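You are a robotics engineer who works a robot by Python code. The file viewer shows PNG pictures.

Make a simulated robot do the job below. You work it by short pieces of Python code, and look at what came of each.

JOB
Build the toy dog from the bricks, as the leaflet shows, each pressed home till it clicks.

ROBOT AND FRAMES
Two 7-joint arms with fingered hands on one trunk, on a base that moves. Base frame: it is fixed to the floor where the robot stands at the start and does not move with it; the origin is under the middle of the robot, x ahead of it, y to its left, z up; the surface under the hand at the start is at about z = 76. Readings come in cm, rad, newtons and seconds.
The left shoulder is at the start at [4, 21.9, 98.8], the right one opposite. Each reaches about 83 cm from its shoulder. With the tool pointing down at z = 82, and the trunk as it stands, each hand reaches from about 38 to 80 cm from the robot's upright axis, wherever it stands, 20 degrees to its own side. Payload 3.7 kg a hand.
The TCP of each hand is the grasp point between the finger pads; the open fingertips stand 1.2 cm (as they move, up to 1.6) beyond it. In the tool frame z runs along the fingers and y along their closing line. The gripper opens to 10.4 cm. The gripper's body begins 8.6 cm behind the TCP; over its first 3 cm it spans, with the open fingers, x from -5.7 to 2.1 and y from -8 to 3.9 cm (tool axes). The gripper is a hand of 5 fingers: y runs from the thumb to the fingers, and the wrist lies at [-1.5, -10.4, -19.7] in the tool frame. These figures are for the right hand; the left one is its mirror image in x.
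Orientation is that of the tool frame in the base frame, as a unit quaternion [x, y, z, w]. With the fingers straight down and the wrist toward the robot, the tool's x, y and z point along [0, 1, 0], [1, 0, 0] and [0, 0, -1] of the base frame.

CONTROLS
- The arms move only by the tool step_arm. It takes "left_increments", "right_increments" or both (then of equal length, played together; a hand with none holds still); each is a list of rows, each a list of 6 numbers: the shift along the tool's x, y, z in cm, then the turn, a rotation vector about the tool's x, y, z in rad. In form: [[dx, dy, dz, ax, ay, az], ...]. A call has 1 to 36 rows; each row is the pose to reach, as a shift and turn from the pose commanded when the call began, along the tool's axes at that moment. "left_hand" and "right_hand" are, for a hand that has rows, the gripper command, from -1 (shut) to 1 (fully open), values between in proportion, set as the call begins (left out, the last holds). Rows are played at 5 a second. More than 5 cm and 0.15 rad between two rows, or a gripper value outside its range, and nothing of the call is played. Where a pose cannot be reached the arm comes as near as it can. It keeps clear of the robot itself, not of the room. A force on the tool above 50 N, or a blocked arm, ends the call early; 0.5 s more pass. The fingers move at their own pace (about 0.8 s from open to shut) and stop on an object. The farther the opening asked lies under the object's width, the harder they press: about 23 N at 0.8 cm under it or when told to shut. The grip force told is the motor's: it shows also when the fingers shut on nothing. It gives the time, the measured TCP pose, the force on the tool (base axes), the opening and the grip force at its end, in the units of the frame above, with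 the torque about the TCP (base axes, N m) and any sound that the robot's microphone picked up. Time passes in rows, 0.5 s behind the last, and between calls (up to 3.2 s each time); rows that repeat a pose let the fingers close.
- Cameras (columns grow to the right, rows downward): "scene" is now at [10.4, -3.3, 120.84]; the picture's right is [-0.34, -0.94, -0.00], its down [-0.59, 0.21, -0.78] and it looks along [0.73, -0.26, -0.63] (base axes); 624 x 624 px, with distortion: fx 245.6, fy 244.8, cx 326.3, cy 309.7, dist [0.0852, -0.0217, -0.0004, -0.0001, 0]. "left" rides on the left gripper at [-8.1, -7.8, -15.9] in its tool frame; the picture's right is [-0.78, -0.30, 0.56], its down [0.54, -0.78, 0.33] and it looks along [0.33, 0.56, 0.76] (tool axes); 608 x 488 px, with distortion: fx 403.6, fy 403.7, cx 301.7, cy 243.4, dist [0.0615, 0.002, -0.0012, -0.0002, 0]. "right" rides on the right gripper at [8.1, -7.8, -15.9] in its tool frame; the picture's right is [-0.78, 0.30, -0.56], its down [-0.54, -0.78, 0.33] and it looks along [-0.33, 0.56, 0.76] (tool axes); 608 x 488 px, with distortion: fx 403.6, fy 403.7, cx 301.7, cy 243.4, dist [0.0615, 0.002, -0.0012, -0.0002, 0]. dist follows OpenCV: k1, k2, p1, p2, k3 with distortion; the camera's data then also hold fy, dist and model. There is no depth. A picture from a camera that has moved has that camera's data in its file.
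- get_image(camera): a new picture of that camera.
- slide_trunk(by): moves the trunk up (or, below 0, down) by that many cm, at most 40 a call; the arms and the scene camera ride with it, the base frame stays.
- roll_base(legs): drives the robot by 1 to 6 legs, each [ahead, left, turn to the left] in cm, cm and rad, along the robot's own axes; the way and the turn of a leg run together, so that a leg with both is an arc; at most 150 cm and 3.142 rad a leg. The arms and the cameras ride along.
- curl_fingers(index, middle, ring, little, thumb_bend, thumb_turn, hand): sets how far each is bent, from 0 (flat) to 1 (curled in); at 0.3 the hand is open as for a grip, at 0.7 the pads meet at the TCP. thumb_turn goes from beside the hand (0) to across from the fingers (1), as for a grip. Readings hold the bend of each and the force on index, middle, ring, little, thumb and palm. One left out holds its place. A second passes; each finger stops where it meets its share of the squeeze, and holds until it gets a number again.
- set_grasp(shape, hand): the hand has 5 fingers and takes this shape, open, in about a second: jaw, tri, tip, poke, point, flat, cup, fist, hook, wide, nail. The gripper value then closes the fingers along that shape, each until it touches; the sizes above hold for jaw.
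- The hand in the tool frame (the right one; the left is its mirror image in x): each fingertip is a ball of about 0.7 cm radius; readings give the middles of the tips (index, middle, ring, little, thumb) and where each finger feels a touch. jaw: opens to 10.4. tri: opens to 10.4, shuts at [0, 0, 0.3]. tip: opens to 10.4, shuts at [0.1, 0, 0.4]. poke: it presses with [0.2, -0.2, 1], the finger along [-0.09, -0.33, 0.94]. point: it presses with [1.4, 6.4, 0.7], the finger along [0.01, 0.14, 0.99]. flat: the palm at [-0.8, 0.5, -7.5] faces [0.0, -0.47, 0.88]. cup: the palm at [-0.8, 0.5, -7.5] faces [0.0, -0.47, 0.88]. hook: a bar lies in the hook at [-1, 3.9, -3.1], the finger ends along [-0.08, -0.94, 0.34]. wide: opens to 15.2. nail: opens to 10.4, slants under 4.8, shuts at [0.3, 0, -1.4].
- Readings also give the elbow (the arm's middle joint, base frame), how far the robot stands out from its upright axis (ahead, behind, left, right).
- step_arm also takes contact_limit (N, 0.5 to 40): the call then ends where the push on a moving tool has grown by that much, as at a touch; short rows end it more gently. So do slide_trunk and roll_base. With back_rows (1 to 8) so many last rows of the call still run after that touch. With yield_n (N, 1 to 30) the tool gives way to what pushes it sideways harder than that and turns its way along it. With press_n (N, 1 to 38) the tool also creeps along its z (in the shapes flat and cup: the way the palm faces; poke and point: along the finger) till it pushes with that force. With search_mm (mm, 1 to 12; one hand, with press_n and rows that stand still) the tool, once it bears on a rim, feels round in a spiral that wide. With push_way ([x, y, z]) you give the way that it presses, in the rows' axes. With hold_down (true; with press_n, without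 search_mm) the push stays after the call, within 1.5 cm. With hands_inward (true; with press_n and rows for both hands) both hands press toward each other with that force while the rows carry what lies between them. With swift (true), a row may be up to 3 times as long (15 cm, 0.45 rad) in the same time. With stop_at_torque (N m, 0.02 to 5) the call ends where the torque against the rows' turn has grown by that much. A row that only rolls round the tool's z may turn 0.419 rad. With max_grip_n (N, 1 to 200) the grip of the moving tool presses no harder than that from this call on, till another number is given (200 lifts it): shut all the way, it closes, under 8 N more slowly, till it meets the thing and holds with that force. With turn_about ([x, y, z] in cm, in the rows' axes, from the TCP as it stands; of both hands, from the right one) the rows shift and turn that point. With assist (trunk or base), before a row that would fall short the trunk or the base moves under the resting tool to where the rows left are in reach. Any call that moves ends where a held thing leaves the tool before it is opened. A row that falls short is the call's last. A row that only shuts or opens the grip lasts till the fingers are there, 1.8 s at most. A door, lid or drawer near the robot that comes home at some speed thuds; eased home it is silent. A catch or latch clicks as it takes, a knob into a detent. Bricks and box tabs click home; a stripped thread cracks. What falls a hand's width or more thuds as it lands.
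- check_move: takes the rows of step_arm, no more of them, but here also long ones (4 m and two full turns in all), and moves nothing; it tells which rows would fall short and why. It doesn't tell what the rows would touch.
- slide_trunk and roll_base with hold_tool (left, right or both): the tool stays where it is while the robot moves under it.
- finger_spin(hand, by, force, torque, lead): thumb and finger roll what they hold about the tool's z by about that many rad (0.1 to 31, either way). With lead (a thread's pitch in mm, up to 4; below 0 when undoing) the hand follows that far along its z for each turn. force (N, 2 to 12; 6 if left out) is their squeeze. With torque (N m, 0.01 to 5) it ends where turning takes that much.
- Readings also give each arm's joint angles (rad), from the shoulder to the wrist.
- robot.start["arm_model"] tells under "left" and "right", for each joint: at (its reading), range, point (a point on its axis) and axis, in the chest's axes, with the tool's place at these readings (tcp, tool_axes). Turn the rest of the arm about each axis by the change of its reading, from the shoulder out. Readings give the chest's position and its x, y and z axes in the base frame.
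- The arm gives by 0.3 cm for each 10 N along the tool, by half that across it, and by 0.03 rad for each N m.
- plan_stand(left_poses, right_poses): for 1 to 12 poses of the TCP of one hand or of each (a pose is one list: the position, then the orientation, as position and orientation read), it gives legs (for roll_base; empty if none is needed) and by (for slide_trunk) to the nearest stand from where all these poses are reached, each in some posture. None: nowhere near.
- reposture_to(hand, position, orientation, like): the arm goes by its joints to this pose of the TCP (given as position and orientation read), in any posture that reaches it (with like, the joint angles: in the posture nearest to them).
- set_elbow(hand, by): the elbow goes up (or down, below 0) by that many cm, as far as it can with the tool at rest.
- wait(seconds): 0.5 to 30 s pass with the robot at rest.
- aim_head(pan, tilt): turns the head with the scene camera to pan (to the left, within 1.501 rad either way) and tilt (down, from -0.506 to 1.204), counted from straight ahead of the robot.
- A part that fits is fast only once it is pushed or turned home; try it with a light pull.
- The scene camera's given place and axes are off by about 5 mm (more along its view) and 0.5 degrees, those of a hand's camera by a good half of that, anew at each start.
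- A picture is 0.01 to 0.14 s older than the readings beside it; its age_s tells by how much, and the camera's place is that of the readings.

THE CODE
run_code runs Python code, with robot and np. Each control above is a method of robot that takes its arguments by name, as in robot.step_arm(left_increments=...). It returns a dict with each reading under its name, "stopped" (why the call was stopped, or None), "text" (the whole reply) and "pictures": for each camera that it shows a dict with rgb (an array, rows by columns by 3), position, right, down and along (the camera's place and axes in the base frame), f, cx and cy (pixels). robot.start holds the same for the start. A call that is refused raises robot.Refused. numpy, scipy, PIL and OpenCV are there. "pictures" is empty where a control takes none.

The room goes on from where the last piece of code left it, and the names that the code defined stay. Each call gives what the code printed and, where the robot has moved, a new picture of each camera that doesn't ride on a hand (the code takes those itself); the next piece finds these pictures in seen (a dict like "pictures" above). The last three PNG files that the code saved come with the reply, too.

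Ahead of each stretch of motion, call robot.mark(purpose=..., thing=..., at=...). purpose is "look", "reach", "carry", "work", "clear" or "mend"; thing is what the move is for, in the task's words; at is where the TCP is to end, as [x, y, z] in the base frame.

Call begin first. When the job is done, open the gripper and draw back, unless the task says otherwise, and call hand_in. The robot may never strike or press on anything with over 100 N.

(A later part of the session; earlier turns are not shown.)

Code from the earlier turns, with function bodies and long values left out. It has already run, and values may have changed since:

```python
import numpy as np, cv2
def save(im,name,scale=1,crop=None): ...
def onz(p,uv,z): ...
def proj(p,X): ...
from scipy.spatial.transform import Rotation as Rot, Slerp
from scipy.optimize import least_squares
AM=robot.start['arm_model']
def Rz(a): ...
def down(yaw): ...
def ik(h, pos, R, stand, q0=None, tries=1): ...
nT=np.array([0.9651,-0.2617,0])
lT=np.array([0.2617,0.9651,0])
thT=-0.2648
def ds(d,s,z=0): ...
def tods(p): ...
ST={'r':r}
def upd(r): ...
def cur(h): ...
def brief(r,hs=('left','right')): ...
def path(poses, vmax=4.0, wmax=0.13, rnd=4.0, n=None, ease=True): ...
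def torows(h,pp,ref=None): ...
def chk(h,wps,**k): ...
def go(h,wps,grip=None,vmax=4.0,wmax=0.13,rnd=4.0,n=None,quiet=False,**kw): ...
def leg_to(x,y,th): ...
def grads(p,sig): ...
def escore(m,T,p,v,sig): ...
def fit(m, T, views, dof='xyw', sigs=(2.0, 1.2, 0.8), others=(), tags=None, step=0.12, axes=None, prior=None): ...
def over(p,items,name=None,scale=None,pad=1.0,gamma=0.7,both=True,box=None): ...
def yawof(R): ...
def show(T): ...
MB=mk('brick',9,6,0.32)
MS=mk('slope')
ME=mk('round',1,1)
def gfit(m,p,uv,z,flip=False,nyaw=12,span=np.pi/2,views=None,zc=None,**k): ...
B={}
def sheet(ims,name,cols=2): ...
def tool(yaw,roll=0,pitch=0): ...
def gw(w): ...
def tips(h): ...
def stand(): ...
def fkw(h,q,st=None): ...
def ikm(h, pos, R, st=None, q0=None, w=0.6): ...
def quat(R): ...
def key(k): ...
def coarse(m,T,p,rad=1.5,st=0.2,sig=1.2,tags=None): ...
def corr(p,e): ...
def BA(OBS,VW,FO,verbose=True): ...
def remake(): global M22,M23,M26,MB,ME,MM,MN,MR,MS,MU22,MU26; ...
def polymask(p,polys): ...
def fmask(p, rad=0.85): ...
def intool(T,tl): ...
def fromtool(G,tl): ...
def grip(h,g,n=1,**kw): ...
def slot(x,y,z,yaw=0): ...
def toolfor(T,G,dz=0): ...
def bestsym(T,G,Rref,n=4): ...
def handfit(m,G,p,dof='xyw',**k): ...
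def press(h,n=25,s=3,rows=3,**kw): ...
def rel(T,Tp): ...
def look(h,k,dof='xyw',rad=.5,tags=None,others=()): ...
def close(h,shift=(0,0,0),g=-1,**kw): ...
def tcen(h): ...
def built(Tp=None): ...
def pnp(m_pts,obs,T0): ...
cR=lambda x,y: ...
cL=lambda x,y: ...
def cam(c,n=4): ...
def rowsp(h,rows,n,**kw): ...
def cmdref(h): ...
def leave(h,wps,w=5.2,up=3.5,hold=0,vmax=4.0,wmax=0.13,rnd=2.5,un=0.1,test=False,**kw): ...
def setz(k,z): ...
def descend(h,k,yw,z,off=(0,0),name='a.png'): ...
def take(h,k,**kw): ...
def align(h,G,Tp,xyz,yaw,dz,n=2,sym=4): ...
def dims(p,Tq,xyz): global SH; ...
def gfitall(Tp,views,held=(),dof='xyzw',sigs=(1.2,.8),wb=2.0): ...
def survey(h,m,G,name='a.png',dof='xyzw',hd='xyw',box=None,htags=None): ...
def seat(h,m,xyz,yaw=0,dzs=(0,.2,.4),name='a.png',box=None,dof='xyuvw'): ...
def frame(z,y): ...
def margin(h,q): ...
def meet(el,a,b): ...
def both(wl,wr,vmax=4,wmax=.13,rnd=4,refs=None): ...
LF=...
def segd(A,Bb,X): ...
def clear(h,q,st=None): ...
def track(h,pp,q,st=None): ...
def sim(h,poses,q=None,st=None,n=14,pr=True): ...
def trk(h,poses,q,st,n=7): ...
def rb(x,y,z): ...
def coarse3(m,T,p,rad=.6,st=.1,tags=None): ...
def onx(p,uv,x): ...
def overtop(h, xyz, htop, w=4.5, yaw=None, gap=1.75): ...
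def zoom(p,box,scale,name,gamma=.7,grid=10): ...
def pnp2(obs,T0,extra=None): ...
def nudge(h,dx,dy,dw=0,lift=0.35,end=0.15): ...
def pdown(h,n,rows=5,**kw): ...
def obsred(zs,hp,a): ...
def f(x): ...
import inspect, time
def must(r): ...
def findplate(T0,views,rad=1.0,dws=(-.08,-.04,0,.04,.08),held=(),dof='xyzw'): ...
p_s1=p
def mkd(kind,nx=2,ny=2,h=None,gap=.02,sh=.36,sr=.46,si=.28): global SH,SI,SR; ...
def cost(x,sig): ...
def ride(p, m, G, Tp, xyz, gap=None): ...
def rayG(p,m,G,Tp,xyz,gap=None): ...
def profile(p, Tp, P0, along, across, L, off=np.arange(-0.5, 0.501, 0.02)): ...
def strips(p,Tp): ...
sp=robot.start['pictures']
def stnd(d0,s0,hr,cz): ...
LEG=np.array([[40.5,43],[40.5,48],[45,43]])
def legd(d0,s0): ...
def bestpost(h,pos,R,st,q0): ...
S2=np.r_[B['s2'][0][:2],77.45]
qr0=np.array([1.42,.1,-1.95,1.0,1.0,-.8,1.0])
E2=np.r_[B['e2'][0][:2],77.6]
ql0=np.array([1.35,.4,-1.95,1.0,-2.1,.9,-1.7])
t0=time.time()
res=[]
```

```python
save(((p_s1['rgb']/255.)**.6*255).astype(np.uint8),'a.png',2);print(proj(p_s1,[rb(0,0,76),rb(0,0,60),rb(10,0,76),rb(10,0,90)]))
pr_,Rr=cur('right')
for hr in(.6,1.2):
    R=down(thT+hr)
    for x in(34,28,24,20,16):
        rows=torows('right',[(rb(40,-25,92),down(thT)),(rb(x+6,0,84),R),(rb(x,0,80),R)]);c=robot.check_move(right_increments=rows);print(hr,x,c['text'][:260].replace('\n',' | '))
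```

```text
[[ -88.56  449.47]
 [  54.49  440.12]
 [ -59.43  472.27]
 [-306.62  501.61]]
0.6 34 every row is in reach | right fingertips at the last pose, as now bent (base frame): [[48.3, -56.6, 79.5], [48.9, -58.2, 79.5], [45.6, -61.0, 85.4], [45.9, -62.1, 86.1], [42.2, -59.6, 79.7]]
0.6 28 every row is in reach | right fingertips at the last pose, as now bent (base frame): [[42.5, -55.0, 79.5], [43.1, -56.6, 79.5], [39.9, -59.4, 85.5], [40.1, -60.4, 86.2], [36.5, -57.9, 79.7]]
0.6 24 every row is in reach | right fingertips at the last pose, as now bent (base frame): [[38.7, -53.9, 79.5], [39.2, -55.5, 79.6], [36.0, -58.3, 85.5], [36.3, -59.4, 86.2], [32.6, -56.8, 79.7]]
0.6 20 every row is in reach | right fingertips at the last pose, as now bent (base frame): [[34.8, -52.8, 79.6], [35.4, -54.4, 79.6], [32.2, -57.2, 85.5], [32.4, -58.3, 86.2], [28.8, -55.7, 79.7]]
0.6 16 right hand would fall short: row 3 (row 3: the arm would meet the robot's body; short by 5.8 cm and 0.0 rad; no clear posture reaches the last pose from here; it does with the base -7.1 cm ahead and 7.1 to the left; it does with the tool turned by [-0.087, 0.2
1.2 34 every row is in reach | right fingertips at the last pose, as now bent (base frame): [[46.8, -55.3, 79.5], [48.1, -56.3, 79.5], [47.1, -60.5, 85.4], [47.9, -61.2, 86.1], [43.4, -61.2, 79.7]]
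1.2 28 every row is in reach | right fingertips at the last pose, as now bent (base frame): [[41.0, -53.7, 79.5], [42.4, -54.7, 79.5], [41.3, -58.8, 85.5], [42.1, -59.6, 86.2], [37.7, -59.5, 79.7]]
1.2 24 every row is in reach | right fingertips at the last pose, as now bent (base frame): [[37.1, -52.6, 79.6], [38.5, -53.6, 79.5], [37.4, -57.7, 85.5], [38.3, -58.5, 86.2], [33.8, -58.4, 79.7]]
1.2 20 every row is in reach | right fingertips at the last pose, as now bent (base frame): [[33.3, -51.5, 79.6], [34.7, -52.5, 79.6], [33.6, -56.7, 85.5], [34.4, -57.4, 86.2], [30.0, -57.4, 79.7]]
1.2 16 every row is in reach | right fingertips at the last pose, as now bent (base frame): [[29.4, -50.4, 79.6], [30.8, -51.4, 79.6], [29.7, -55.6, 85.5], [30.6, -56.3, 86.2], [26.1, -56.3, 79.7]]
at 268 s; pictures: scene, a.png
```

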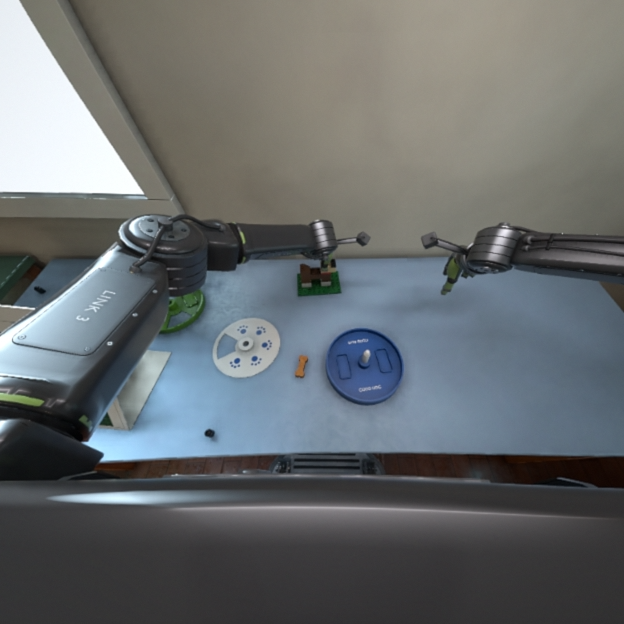

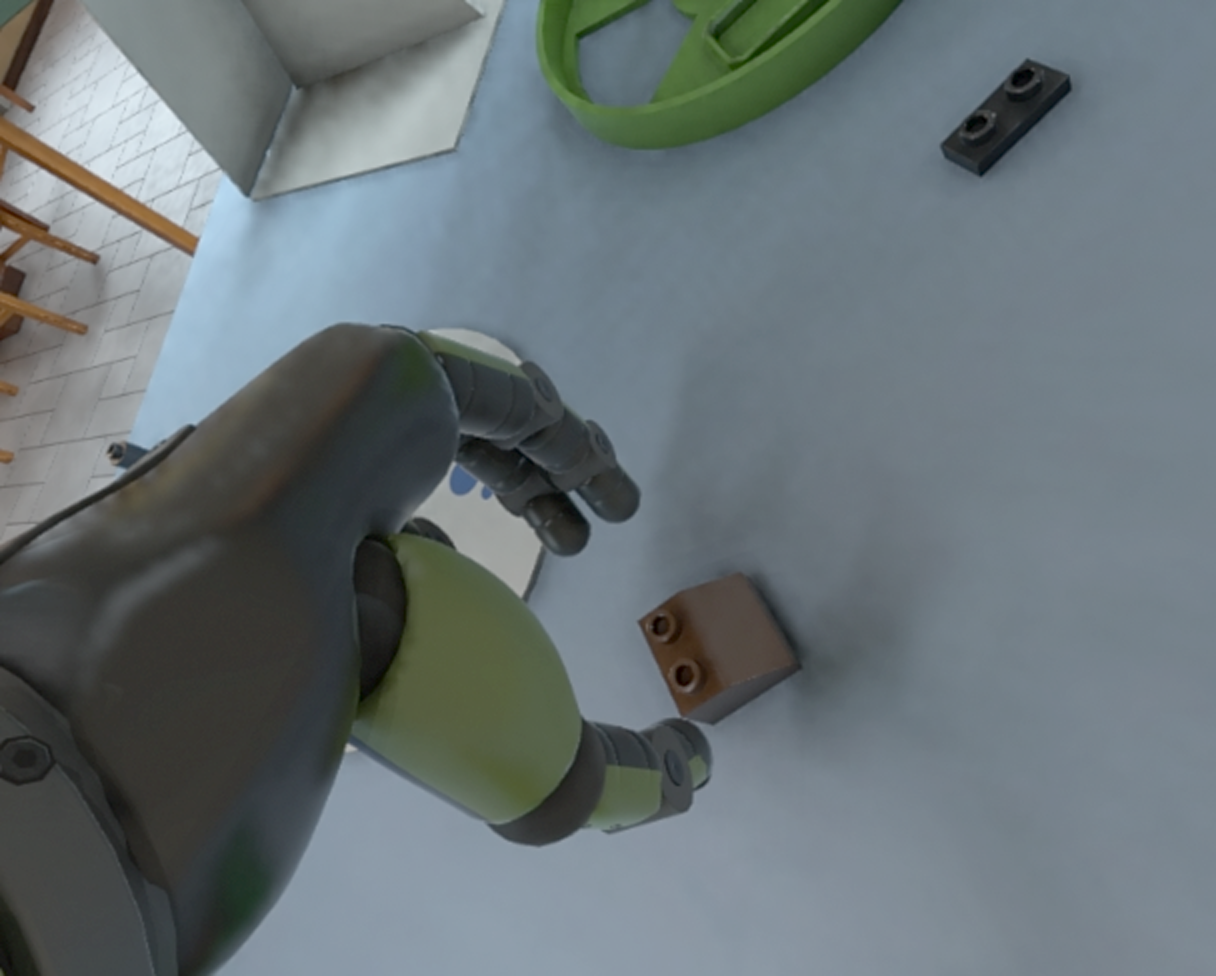

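```python
for uv in[(487,14),(295,88),(457,150),(252,198),(463,0),(240,0),(505,0)]: print(uv,tods(onz(p_s1,np.array(uv)/2-.25,76.3)[0]).round(1))
L_=np.array([tods(x) for x in LF]);print(L_.min(0),L_.max(0),len(L_[L_[:,0]>64]))
t0=time.time()
for d0,s0_ in((26,14),(24,18),(26,8)):
  for hr in(-.2,-.4,-.6,-.8):
    for cz in(116,122):
        st=stnd(d0,s0_,hr,cz);o=[]
        for yw in(-1.3,-.9,-.5,-.1):
            el,ql=ik('left',E2,down(yw),st,ql0);o.append((round(el,1),round(clear('left',ql,st)[0],1),round(margin('left',ql).min(),2)))
        print(d0,s0_,hr,cz,'leg %.0f'%legd(d0,s0_),'L',' '.join('%.1f/%.1f/%.2f'%x for x in o))
for d0,s0_,hr in((26,-10,.7),(26,0,.7),(26,8,.7),(26,0,.55),(26,14,.8),(24,0,.7)):
    st=stnd(d0,s0_,hr,122);e,q=ik('right',S2,down(.32),st,qr0);print(d0,s0_,hr,'%.1f'%e,clear('right',q,st),margin('right',q).min().round(2),[tods(x).round(0) for x in fkw('right',q,st)[2][1::2]])
```

```text
(487, 14) [64.5  6.2 76.3]
(295, 88) [47.   8.2 76.3]
(457, 150) [64.7 -2.3 76.3]
(252, 198) [46.   0.1 76.3]
(463, 0) [62.1  8.2 76.3]
(240, 0) [34.5 21.3 76.3]
(505, 0) [65.6  6.5 76.3]
[45.23 -1.08 76.05] [ 63.11  43.   103.77] 0
26 14 -0.2 116 leg 32 L 3.9/8.7/0.05 1.9/6.5/0.05 0.0/6.0/0.45 0.0/3.5/0.40
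26 14 -0.2 122 leg 32 L 1.6/7.9/0.05 0.5/7.1/0.05 0.0/5.6/0.44 0.0/3.1/0.28
26 14 -0.4 116 leg 32 L 4.6/9.3/0.05 1.8/7.1/0.05 0.0/6.3/0.56 0.0/3.9/0.31
26 14 -0.4 122 leg 32 L 1.5/9.0/0.05 0.4/7.9/0.05 0.0/6.1/0.26 0.0/3.8/0.15
26 14 -0.6 116 leg 32 L 0.0/9.4/0.05 0.0/7.9/0.05 0.0/5.9/0.43 0.0/3.7/0.22
26 14 -0.6 122 leg 32 L 1.4/9.3/0.05 0.0/8.0/0.05 0.4/6.3/0.05 0.0/3.8/0.05
26 14 -0.8 116 leg 32 L 0.0/9.1/0.05 0.0/7.3/0.22 0.0/5.1/0.29 0.0/3.1/0.13
26 14 -0.8 122 leg 32 L 0.0/9.5/0.15 0.0/7.7/0.21 0.0/5.2/0.07 0.5/3.4/0.05
24 18 -0.2 116 leg 30 L 3.5/9.5/0.05 1.5/7.5/0.05 0.0/6.8/0.47 0.0/4.2/0.43
24 18 -0.2 122 leg 30 L 1.5/8.5/0.05 1.5/7.1/0.05 0.0/6.2/0.47 0.0/3.6/0.32
24 18 -0.4 116 leg 30 L 4.2/10.4/0.05 1.0/8.5/0.05 0.0/7.2/0.52 0.0/4.7/0.34
24 18 -0.4 122 leg 30 L 1.3/9.7/0.05 0.2/8.6/0.05 0.0/6.8/0.30 0.0/4.4/0.21
24 18 -0.6 116 leg 30 L 0.0/10.2/0.05 0.0/8.8/0.14 0.0/7.1/0.41 0.0/4.7/0.26
24 18 -0.6 122 leg 30 L 1.3/10.2/0.05 0.7/8.5/0.05 0.0/7.0/0.05 0.0/4.8/0.08
24 18 -0.8 116 leg 30 L 0.0/9.9/0.05 0.0/8.3/0.21 0.0/6.4/0.27 0.0/4.2/0.17
24 18 -0.8 122 leg 30 L 0.0/10.2/0.05 0.0/8.6/0.24 0.2/6.5/0.05 0.5/4.7/0.05
26 8 -0.2 116 leg 38 L 3.8/4.0/0.05 3.6/3.4/0.05 0.0/3.8/0.33 0.0/1.5/0.48
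26 8 -0.2 122 leg 38 L 1.3/4.1/0.05 0.6/4.8/0.05 0.0/3.5/0.11 0.0/1.2/0.34
26 8 -0.4 116 leg 38 L 4.2/4.7/0.05 3.7/3.4/0.05 0.0/3.9/0.39 0.0/1.6/0.39
26 8 -0.4 122 leg 38 L 1.2/5.9/0.05 0.6/5.5/0.05 0.0/3.9/0.39 0.0/1.8/0.18
26 8 -0.6 116 leg 38 L 0.0/6.8/0.05 0.0/5.5/0.05 0.0/3.5/0.60 0.0/1.4/0.29
26 8 -0.6 122 leg 38 L 0.6/6.7/0.05 0.0/5.7/0.05 0.0/3.8/0.05 0.2/2.2/0.05
26 8 -0.8 116 leg 38 L 0.0/6.5/0.05 0.0/5.1/0.21 0.0/3.0/0.41 0.0/0.7/0.22
26 8 -0.8 122 leg 38 L 0.0/7.4/0.19 0.0/5.8/0.17 0.0/4.6/0.05 0.0/1.0/0.05
26 -10 0.7 0.0 [ 4.21  1.95 40.51] 0.64 [array([ 43., -24., 122.]), array([ 69.,  -9., 112.]), array([68., 16., 97.])]
26 0 0.7 0.0 [ 5.22  1.95 44.76] 0.67 [array([ 43., -14., 122.]), array([ 73.,  -9., 112.]), array([68., 16., 97.])]
26 8 0.7 0.0 [ 5.22  1.95 46.74] 0.67 [array([ 43.,  -6., 122.]), array([ 73.,  -9., 112.]), array([68., 16., 97.])]
26 0 0.55 0.0 [ 4.5   1.95 43.47] 0.66 [array([ 41., -16., 122.]), array([ 70., -10., 111.]), array([68., 16., 97.])]
26 14 0.8 0.0 [ 5.22  1.95 49.15] 0.56 [array([ 44.,   2., 122.]), array([ 74.,  -7., 114.]), array([68., 16., 97.])]
24 0 0.7 0.0 [ 4.94  1.95 44.7 ] 0.67 [array([ 41., -14., 122.]), array([ 71.,  -9., 112.]), array([68., 16., 97.])]
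at 268 s; pictures: none, as the robot has not moved
```

```python
def rbs(st,x,y,z): return np.array([st[0],st[1],0])+Rz(st[2])@[x,y,0]+[0,0,z]
def inrb(st,P): return Rz(-st[2])@(P-np.array([st[0],st[1],0]))
st0=stand();cz=st0[3];stA=stnd(26,2,.7,cz);stB=stnd(25,16,-.3,cz)
R2=down(.32);c2=S2+R2@[.42*-1,0,0];print('tool x vs slope x',R2[:,0]@B['s2'][1][:,0])
top=c2+nT*6;top[2]=109.5;tr=inrb(stA,top);print(tr);yr=.32-stA[2]
pl,Rl=cur('left');pr_,Rr=cur('right')
wr=[(rbs(st0,*tr),down(st0[2]+yr))];wl=[(pl+[0,0,4],Rl),(rbs(st0,44,16,109.5),down(st0[2]-.1))]
qr=sim('right',[(pr_,Rr)]+wr);ql=sim('left',[(pl,Rl)]+wl)
for t in np.linspace(0,1,6):
    st=list(np.array(st0)*(1-t)+np.array(stA)*t);print(round(t,1),clear('right',qr,st),clear('left',ql,st))
dn=[(top,R2),(np.r_[top[:2],86],R2),(np.r_[c2[:2],81.5],R2),(c2,R2)]
q=sim('right',dn,q=qr,st=stA,n=24);qr2=sim('right',dn[::-1],q=q,st=stA,n=24)
for t in np.linspace(0,1,6):
    st=list(np.array(stA)*(1-t)+np.array(stB)*t);print(round(t,1),clear('right',qr2,st),clear('left',ql,st))
Re=down(-.5);pB=rbs(stB,44,16,109.5);te=E2+nT*0;te[2]=109.5
dl=[(pB,down(stB[2]-.1)),(te,Re),(np.r_[E2[:2],82],Re),(E2,Re)]
q=sim('left',dl,q=ql,st=stB,n=24);q=sim('left',dl[::-1],q=q,st=stB,n=24)
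```

```text
tool x vs slope x -0.9999953267766338
[ 56.42 -20.58 109.5 ]
right err 0.00 margin 0.53 clear leaflet/table/peg [59.38 16.19 24.64] q [ 1.95  0.78 -1.86  1.73  1.26 -1.2   1.15] elbow [ 50.92 -87.17 130.32]
left err 0.00 margin 0.30 clear leaflet/table/peg [15.63 11.32 24.42] q [ 2.01  0.91 -1.79  2.21 -1.9   1.29 -1.87] elbow [ 48.84   1.45 130.19]
0.0 [59.38 34.   34.35] [20.95 34.   37.24]
0.2 [45.81 34.   34.32] [14.45 34.   47.8 ]
0.4 [34.06 34.   33.29] [ 9.65 34.   57.93]
0.6 [26.58 34.   35.08] [ 9.51 34.   68.86]
0.8 [24.1  34.   40.81] [11.96 34.   79.15]
1.0 [17.35 34.   49.11] [16.53 34.   86.62]
right err 0.00 margin 0.54 clear leaflet/table/peg [ 4.33  1.95 46.48] q [ 1.3   0.61 -2.03  1.62  0.48 -0.94  1.74] elbow [ 73.47  -8.08 113.8 ]
right err 0.00 margin 0.54 clear leaflet/table/peg [ 4.33  3.41 46.62] q [ 1.95  0.78 -1.85  1.73  1.25 -1.21  1.14] elbow [ 73.61 -13.72 130.15]
0.0 [17.3  34.   49.08] [16.53 34.   86.62]
0.2 [19.44 34.   47.38] [11.49 34.   88.71]
0.4 [22.03 34.   44.9 ] [ 9.31 34.   86.64]
0.6 [23.39 34.   42.77] [ 9.82 34.   83.26]
0.8 [22.56 34.   42.85] [11.42 34.   79.53]
1.0 [22.96 34.   41.93] [12.69 34.   75.64]
left err 0.00 margin 0.31 clear leaflet/table/peg [ 6.29  2.1  77.47] q [ 1.27  1.16 -2.01  1.48 -2.45  0.36 -2.01] elbow [ 56.57  59.07 116.64]
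left err 0.00 margin 0.30 clear leaflet/table/peg [ 6.77  4.57 75.64] q [ 1.96  0.91 -1.74  2.21 -1.91  1.32 -1.88] elbow [ 61.05  53.03 129.33]
at 268 s; pictures: none, as the robot has not moved
```

```python
c2=S2+R2@[.42,0,0];top=c2+nT*6;top[2]=109.5;tr=inrb(stA,top)
pl,Rl=cur('left');robot.mark(purpose='clear',thing='tan 2x3 brick',at=list(rbs(st0,44,16,109.5)))
r=upd(robot.step_arm(left_increments=torows('left',[(pl-[0,0,.6],Rl),(pl+[0,0,.4],Rl),(pl+[0,0,1.2],Rl)],cmdref('left'))));brief(r,['left'])
assert r['left_wrist_force'][2]<5
pl,Rl=cur('left');pr_,Rr=cur('right')
robot.mark(purpose='reach',thing='head slope and far ear',at=list(c2))
wr=[(rbs(st0,*tr),down(st0[2]+yr))];wl=[(pl+[0,0,4],Rl),(rbs(st0,44,16,109.5),down(st0[2]-.1))]
a_=both(wl,wr);ck=robot.check_move(**a_);print(ck['text'])
if 'every row' in ck['text']:
    r=upd(robot.step_arm(**a_));brief(r);must(r)
    ps=cam('scene',8);over(ps,[(MB,B['plate'])]+built(),'a.png',scale=12,box=(290,248,352,302))
```

```text
t 269.5 stopped: stopped in row 3 (left hand): the held thing left the tool; the commanded pose is now the measured one
  left [ 74.04 -65.29  85.3 ] q [0.764, 0.645, -0.003, 0.001] F [0.1, -0.8, 0.0] w 0.0 gf 23.1 ff [0.0, 0.0, 0.0, 0.1, 0.0, 0.1]
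     J [1.426, 0.089, -1.927, 1.04, -2.208, 0.958, -1.717] elbow [53.42, -36.45, 116.48]
  + left joints allow a turn about the tool's z of : [0.698, -0.698]
  + stopped in row 3 (left hand) : the held thing left the tool; the commanded pose is now the measured one
every row is in reach
left fingertips at the last pose, as now bent (base frame): [[59.5, -46.3, 110.9], [59.4, -45.0, 115.4], [59.9, -43.3, 116.1], [60.2, -42.2, 116.5], [58.7, -45.6, 111.0]]
right fingertips at the last pose, as now bent (base frame): [[65.0, -84.0, 109.2], [64.3, -85.6, 109.2], [60.0, -85.5, 115.1], [59.5, -86.5, 115.8], [58.5, -82.2, 109.3]]
t 272.8 stopped: None
  left [ 59.5  -45.76 109.58] q [0.827, 0.563, 0.001, -0.001] F [-0.3, 0.1, 0.2] w 0.0 gf 22.9 ff [0.1, 0.1, 0.1, 0.0, 0.0, 0.0]
     J [2.005, 0.915, -1.77, 2.227, -1.888, 1.311, -1.864] elbow [47.65, -11.25, 130.19]
  right [ 61.85 -83.34 109.6 ] q [0.831, 0.556, 0.0, -0.001] F [0.0, 0.1, 0.2] w 5.23 gf 0.0 ff [0.0, 0.0, 0.0, 0.0, 0.1, 0.0]
     J [1.957, 0.757, -1.843, 1.742, 1.255, -1.229, 1.173] elbow [27.32, -97.09, 130.38]
  + left joints allow a turn about the tool's z of : [0.698, -5.411]
  + right joints allow a turn about the tool's z of : [2.094, -2.269]
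a.png box 290 248 352 302 scale 12
at 273 s; pictures: scene, a.png
```

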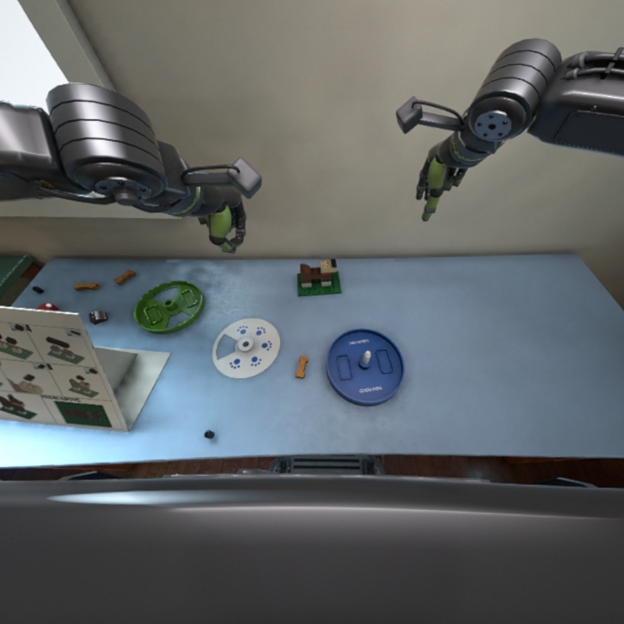

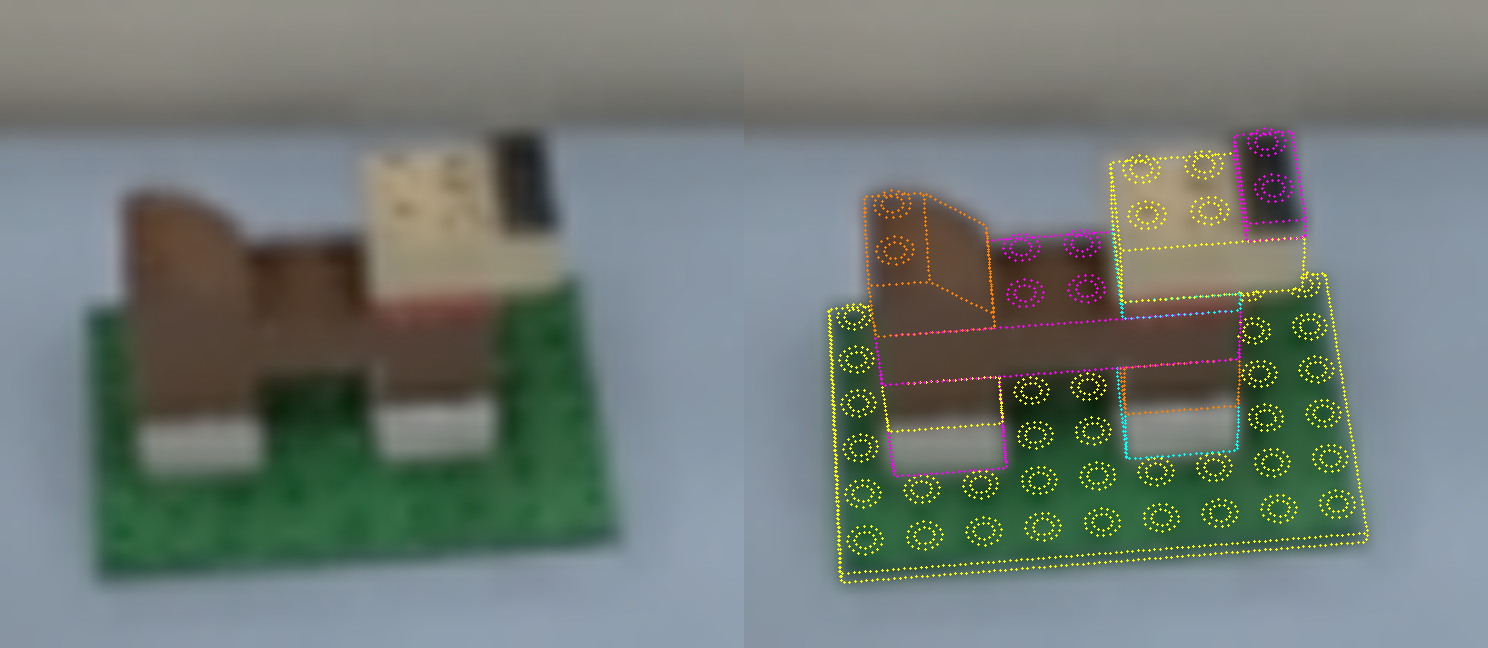

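```python
def legs_via(pts):
    x0,y0,t0=ST['r']['robot x, y, heading'];L=[]
    for x,y,th in pts:
        dt=th-t0;v=Rz(-t0-dt/2)@np.array([x-x0,y-y0,0]);k=1 if abs(dt)<1e-6 else (dt/2)/np.sin(dt/2)
        L.append([float(v[0]*k),float(v[1]*k),float(dt)]);x0,y0,t0=x,y,th
    return L
LFchk0=ps
r=must(upd(robot.set_grasp(shape='tri',hand='left')))
L=legs_via([stnd(25,-21,.35,cz)[:3],stA[:3]]);print(L)
r=upd(robot.roll_base(legs=L));brief(r);print(r['robot x, y, heading'],stA,stand());must(r)
ps=cam('scene',6);im=((ps['rgb']/255.)**.7*255).astype(np.uint8).copy();im=cv2.resize(im,None,fx=2,fy=2,interpolation=cv2.INTER_CUBIC)
for u in proj(ps,LF[::3]): cv2.circle(im,(int(u[0]*2+.5),int(u[1]*2+.5)),1,(255,0,0),-1)
save(im,'a.png')
```

```text
[[3.4550868375384955, 22.821334260266845, 0.3602], [12.456037770376826, 19.499741526979808, 0.35]]
t 277.6 stopped: None
  left [ 57.59  28.39 109.59] q [0.573, 0.82, -0.001, -0.001] F [-0.2, -0.1, 0.6] w 10.24 gf 0.1 ff [0.0, 0.0, 0.0, 0.0, 0.0, 0.0]
     J [2.004, 0.92, -1.768, 2.229, -1.887, 1.309, -1.866] elbow [25.94, 46.32, 129.94]
  right [ 84.33   1.98 109.57] q [0.58, 0.815, 0.0, -0.001] F [0.1, -0.4, 0.4] w 5.23 gf 0.0 ff [0.0, 0.0, 0.0, 0.0, 0.0, 0.1]
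     J [1.957, 0.757, -1.843, 1.742, 1.255, -1.229, 1.173] elbow [67.36, -31.74, 130.22]
[24.91, -5.32, 0.449] [np.float64(25.615999999999996), np.float64(-4.874), 0.4352, 121.73] [25.27, -4.8, 0.449, 121.55]
at 278 s; pictures: scene, a.png
```

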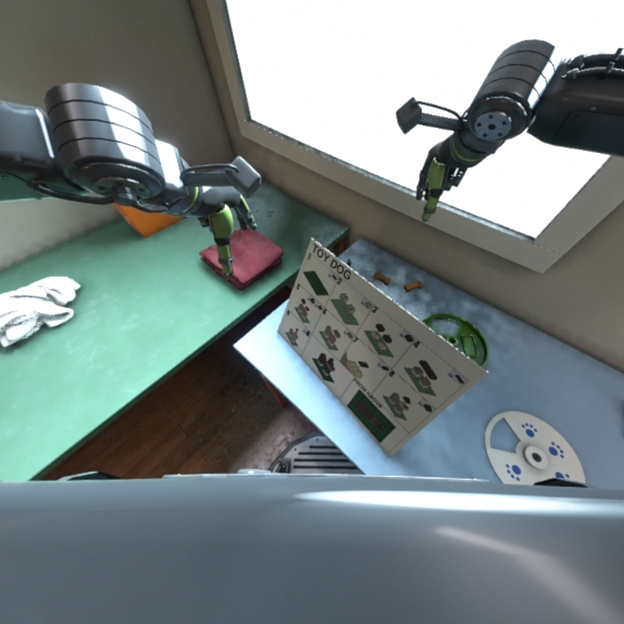

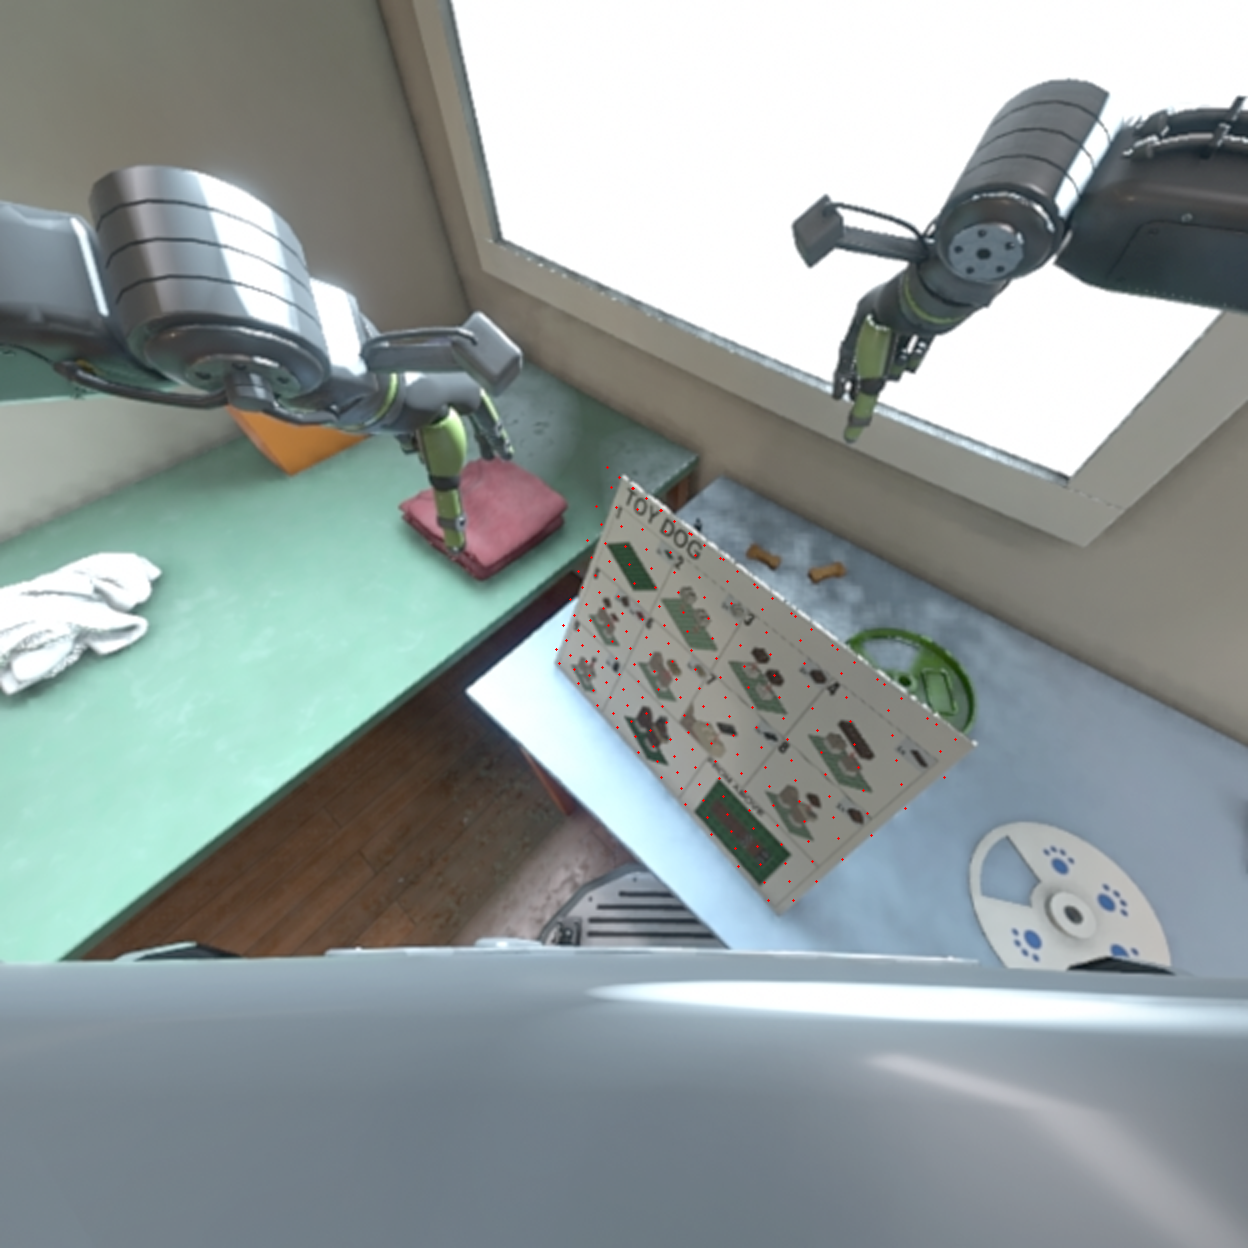

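```python
p=fmask(cam('right',8));T=coarse(MS,B['s2'],p,rad=1.6,st=.2);T,s_=fit(MS,T,[p],'xyw',sigs=(1.5,.8));print(show(T),s_,show(B['s2']))
over(p,[(MS,T)],'a.png',scale=6,pad=1.5);save(((p['rgb']/255.)**.7*255).astype(np.uint8),'b.png',2)
for uv in[(0,200),(50,197),(40,177),(0,172)]: print(uv,[tods(onz(ps,uv,z)[0]).round(0) for z in(100,120,130)])
```

```text
[78.16  1.1  76.17] yaw -1.279 tilt [0. 0.] 0.179882722508446 [79.53  2.22 76.17] yaw -1.254 tilt [0. 0.]
a.png box 33 392 125 478 scale 6
(0, 200) [array([ 24., 109., 100.]), array([ 29.,  59., 120.]), array([ 31.,  34., 130.])]
(50, 197) [array([ 33., 101., 100.]), array([ 33.,  55., 120.]), array([ 33.,  32., 130.])]
(40, 177) [array([ 34., 113., 100.]), array([ 34.,  61., 120.]), array([ 34.,  35., 130.])]
(0, 172) [array([ 28., 123., 100.]), array([ 31.,  66., 120.]), array([ 32.,  37., 130.])]
at 278 s; pictures: a.png, b.png
```

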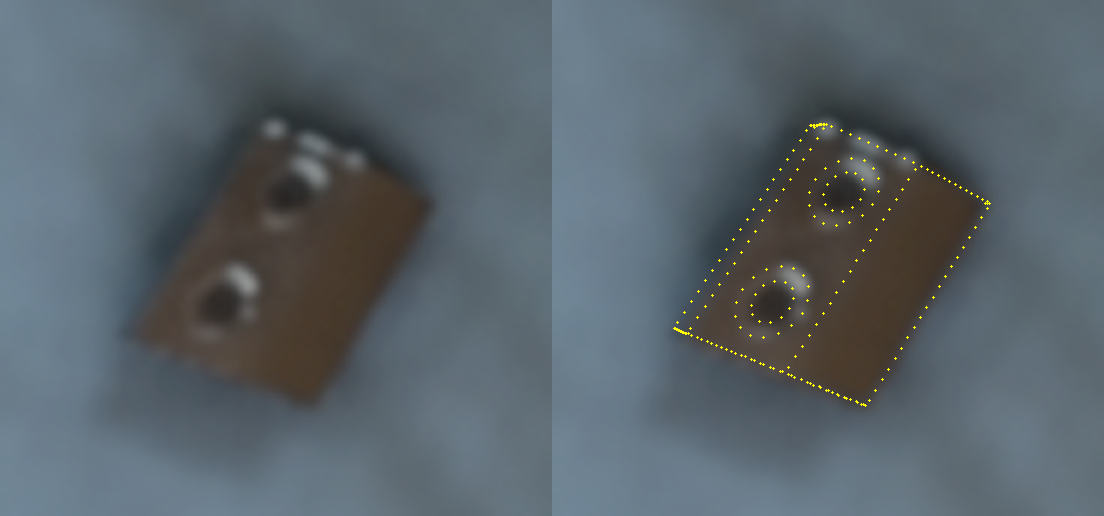

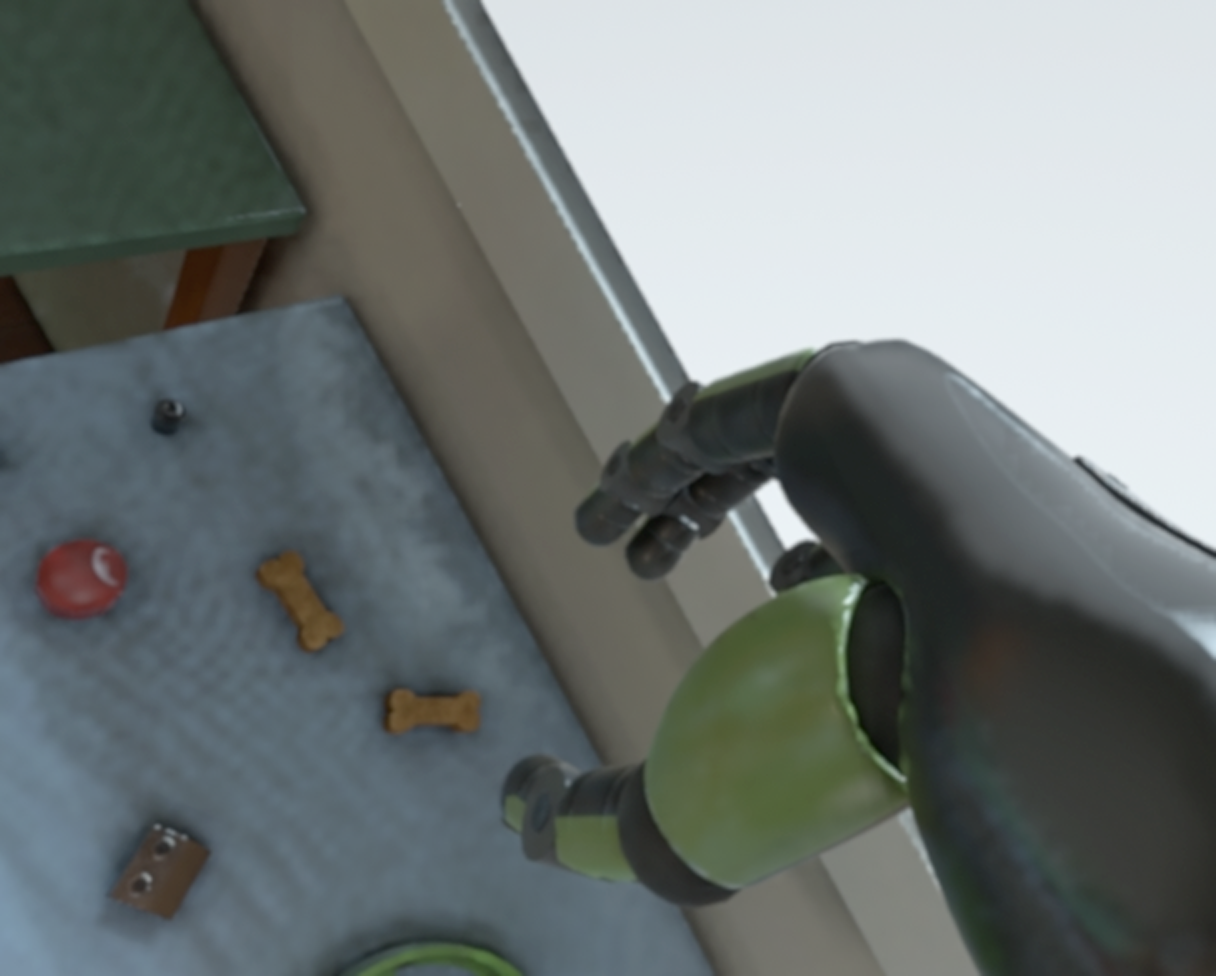

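```python
B['s2']=T;Te,s_=gfit(ME,p,(84,208),76.12,nyaw=1);print(show(Te),s_,tods(Te[0]),'ball',tods(onz(p,(41,289),78.3)[0]))
R2=down(yawof(T[1])+np.pi/2);c2=np.r_[T[0][:2],77.45]+R2@[.42,.08,0];p0,R0=cur('right');print(tods(c2),tods(p0))
dn=[(np.r_[(c2+nT*6)[:2],90],R2),(np.r_[c2[:2],81.3],R2)]
for k in range(3):
    dn2=[(p0,R0)]+dn+[(c2,R2)]
    pp=path(dn2,n=24,ease=False);e,m_,Q=track('right',pp,np.array(ST['r']['right_joint angles']))
    print([ (round(x[0][2]),round(clear('right',q_)[0],1)) for x,q_ in zip(pp,Q)]);break
ck=chk('right',dn+[(c2,R2)])
```

```text
[93.04 19.57 76.12] yaw 0.020 tilt [0. 0.] 0.2067976196820704 [84.67 43.24 76.12] ball [77.45 35.97 78.3 ]
[74.99 21.91 77.45] [ 80.87  23.98 109.57]
[(108, np.float64(16.9)), (107, np.float64(16.7)), (105, np.float64(16.5)), (104, np.float64(16.3)), (103, np.float64(15.1)), (101, np.float64(13.9)), (100, np.float64(12.7)), (98, np.float64(11.6)), (97, np.float64(10.5)), (95, np.float64(9.5)), (94, np.float64(8.6)), (93, np.float64(7.8)), (91, np.float64(7.0)), (90, np.float64(6.2)), (89, np.float64(5.4)), (87, np.float64(4.7)), (86, np.float64(4.0)), (85, np.float64(3.5)), (84, np.float64(3.2)), (82, np.float64(3.0)), (81, np.float64(2.8)), (80, np.float64(3.0)), (79, np.float64(3.4)), (77, np.float64(4.0))]
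11 rows: every row is in reach
right fingertips at the last pose, as now bent (base frame): [[81.1, 3.0, 77.0], [81.6, 1.4, 77.0], [78.2, -1.3, 82.9], [78.4, -2.3, 83.6], [74.9, 0.4, 77.1]]
at 278 s; pictures: scene
```

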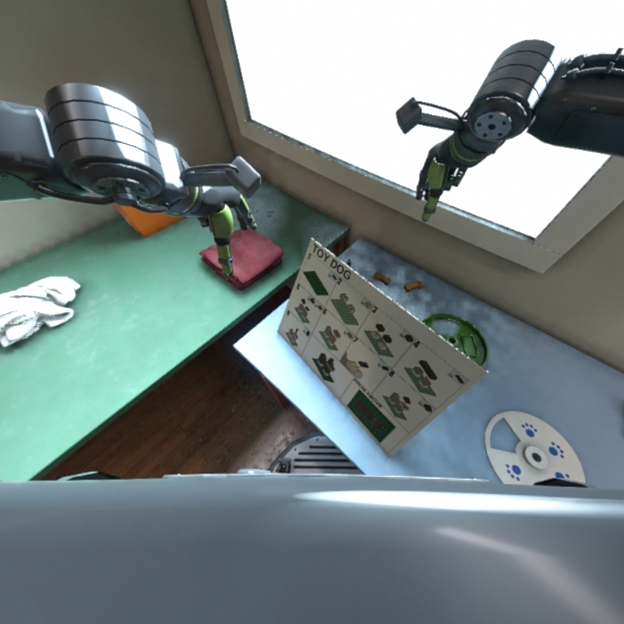

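```python
def axes(h,q,st=None):
    # joint points and axes in the base frame
    st=st or stand();out=[]
    for j in range(7):
        dq=np.zeros(7);dq[j]=1e-3;R1=fkw(h,q,st)[1];R2_=fkw(h,q+dq,st)[1];out.append(Rot.from_matrix(R2_@R1.T).as_rotvec()/1e-3)
    return fkw(h,q,st)[2],np.array(out)
im=cv2.resize(((ps['rgb']/255.)**.7*255).astype(np.uint8),None,fx=3,fy=3,interpolation=cv2.INTER_CUBIC)
for h in('left','right'):
    q=np.array(ST['r'][h+'_joint angles']);P_,A_=axes(h,q);print(h,tods(P_[5]),A_[5]@nT,A_[5]@lT,A_[5][2])
    for t in range(-10,11,2):
        u=proj(ps,P_[5]+A_[5]*t)[0]*3+1;cv2.circle(im,(int(u[0]),int(u[1])),3,(255,0,0),-1);cv2.putText(im,str(t),(int(u[0])+4,int(u[1])),0,.5,(255,255,0),1)
    a1=np.cross(A_[5],[0,0,1]);a1/=np.linalg.norm(a1);a2=np.cross(A_[5],a1);sg=np.sign((ps['position']-P_[5])@A_[5])
    for k in np.arange(24)*np.pi/12:
        u=proj(ps,P_[5]+A_[5]*sg*3.5+3*(a1*np.cos(k)+a2*np.sin(k)))[0]*3+1;cv2.circle(im,(int(u[0]),int(u[1])),2,(0,255,0),-1)
save(im[60:780],'a.png')
q=Q[-1];P_,A_=axes('right',q);print('final',tods(P_[5]),A_[5]@nT,A_[5]@lT,A_[5][2])
```

```text
left [ 38.51  37.92 129.45] 0.45365681246982026 0.6804683519302721 0.5754082947154279
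right [ 72.85  17.03 129.56] 0.8251716333924002 0.09575774956872482 0.5566476409763405
final [66.91 15.13 97.18] 0.538029631387884 0.6061930100185856 0.5856549059484898
at 278 s; pictures: a.png
```

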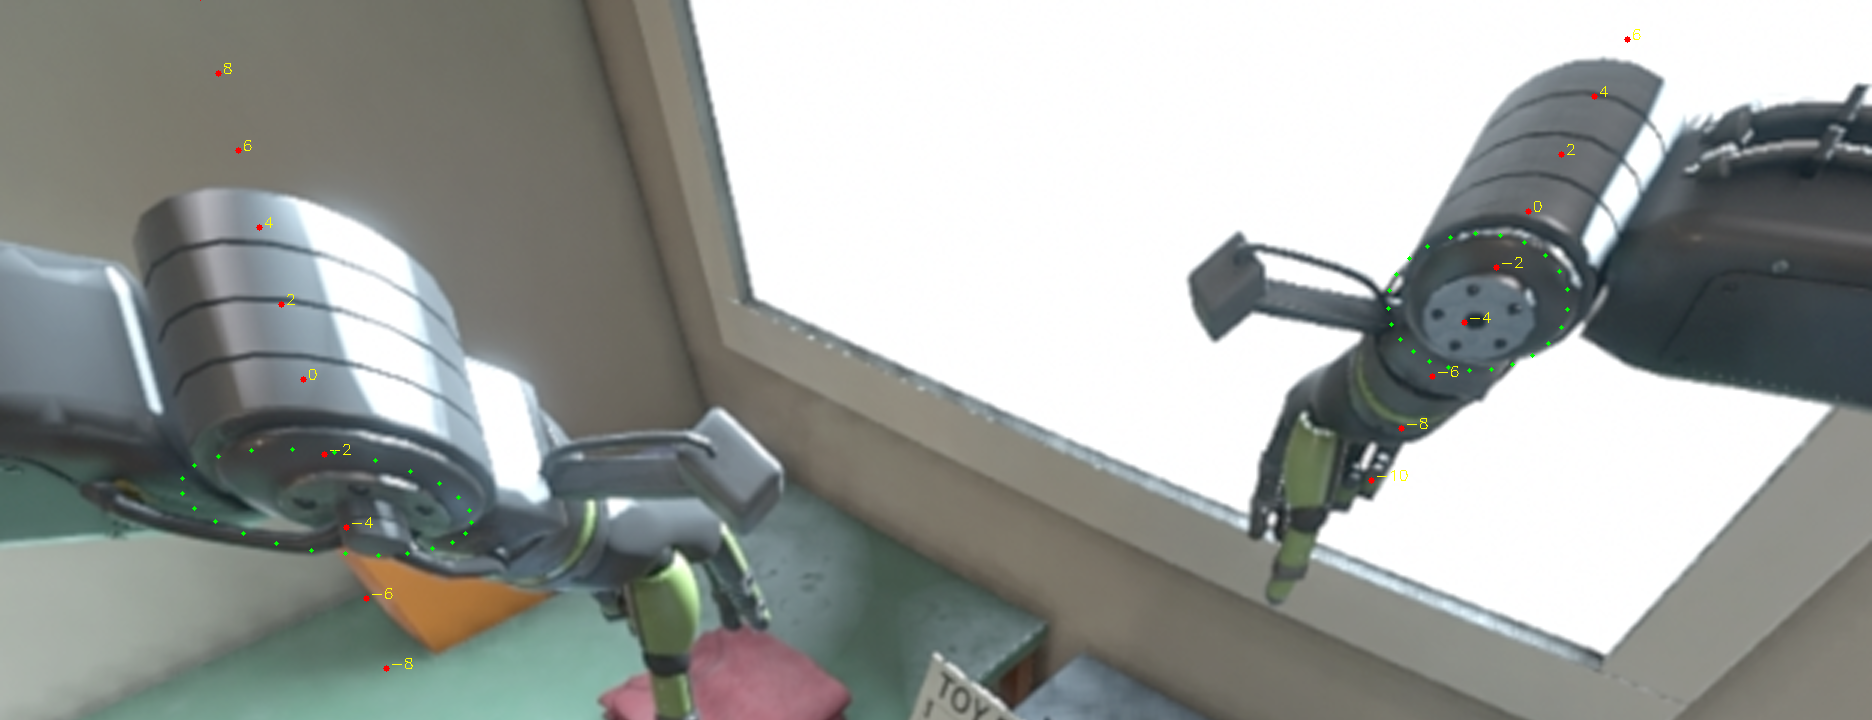

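```python
robot.mark(purpose='reach',thing='head slope',at=list(c2))
hv=np.r_[(c2-R2[:,0]*2.2)[:2],81.2]
dn=[(np.r_[(c2+nT*5.5)[:2],89],R2),(hv,R2)]
sim('right',[(p0,R0)]+dn+[(c2,R2)],n=30)
r=must(go('right',dn,vmax=3.5));print('clear',clear('right',np.array(r['right_joint angles'])))
p,T=look('right','s2',rad=1.0);B['s2']=T;over(p,[(MS,T)],'a.png',scale=5,pad=1.5)
```

```text
right err 0.00 margin 0.53 clear leaflet/table/peg [ 3.8   1.95 46.18] q [ 1.3   0.63 -2.04  1.68  0.46 -1.    1.8 ] elbow [ 73.39  -8.19 113.77]
t 280.1 stopped: None
  right [78.65 -0.47 81.25] q [0.599, 0.801, -0.001, 0.0] F [0.0, 0.0, -0.5] w 5.23 gf 0.2 ff [0.0, 0.1, 0.0, 0.1, 0.0, 0.0]
     J [1.388, 0.717, -2.033, 1.791, 0.518, -1.028, 1.745] elbow [68.64, -30.21, 116.21]
  + right joints allow a turn about the tool's z of : [2.269, -0.873]
clear [ 3.39  5.97 46.15]
s2 [78.17  1.25 76.17] yaw -1.270 tilt [0. 0.] score 0.204 moved [0.01 0.15 0.  ] in tool [1.79 0.03 5.08]
a.png box 148 246 287 395 scale 5
at 280 s; pictures: scene, a.png
```

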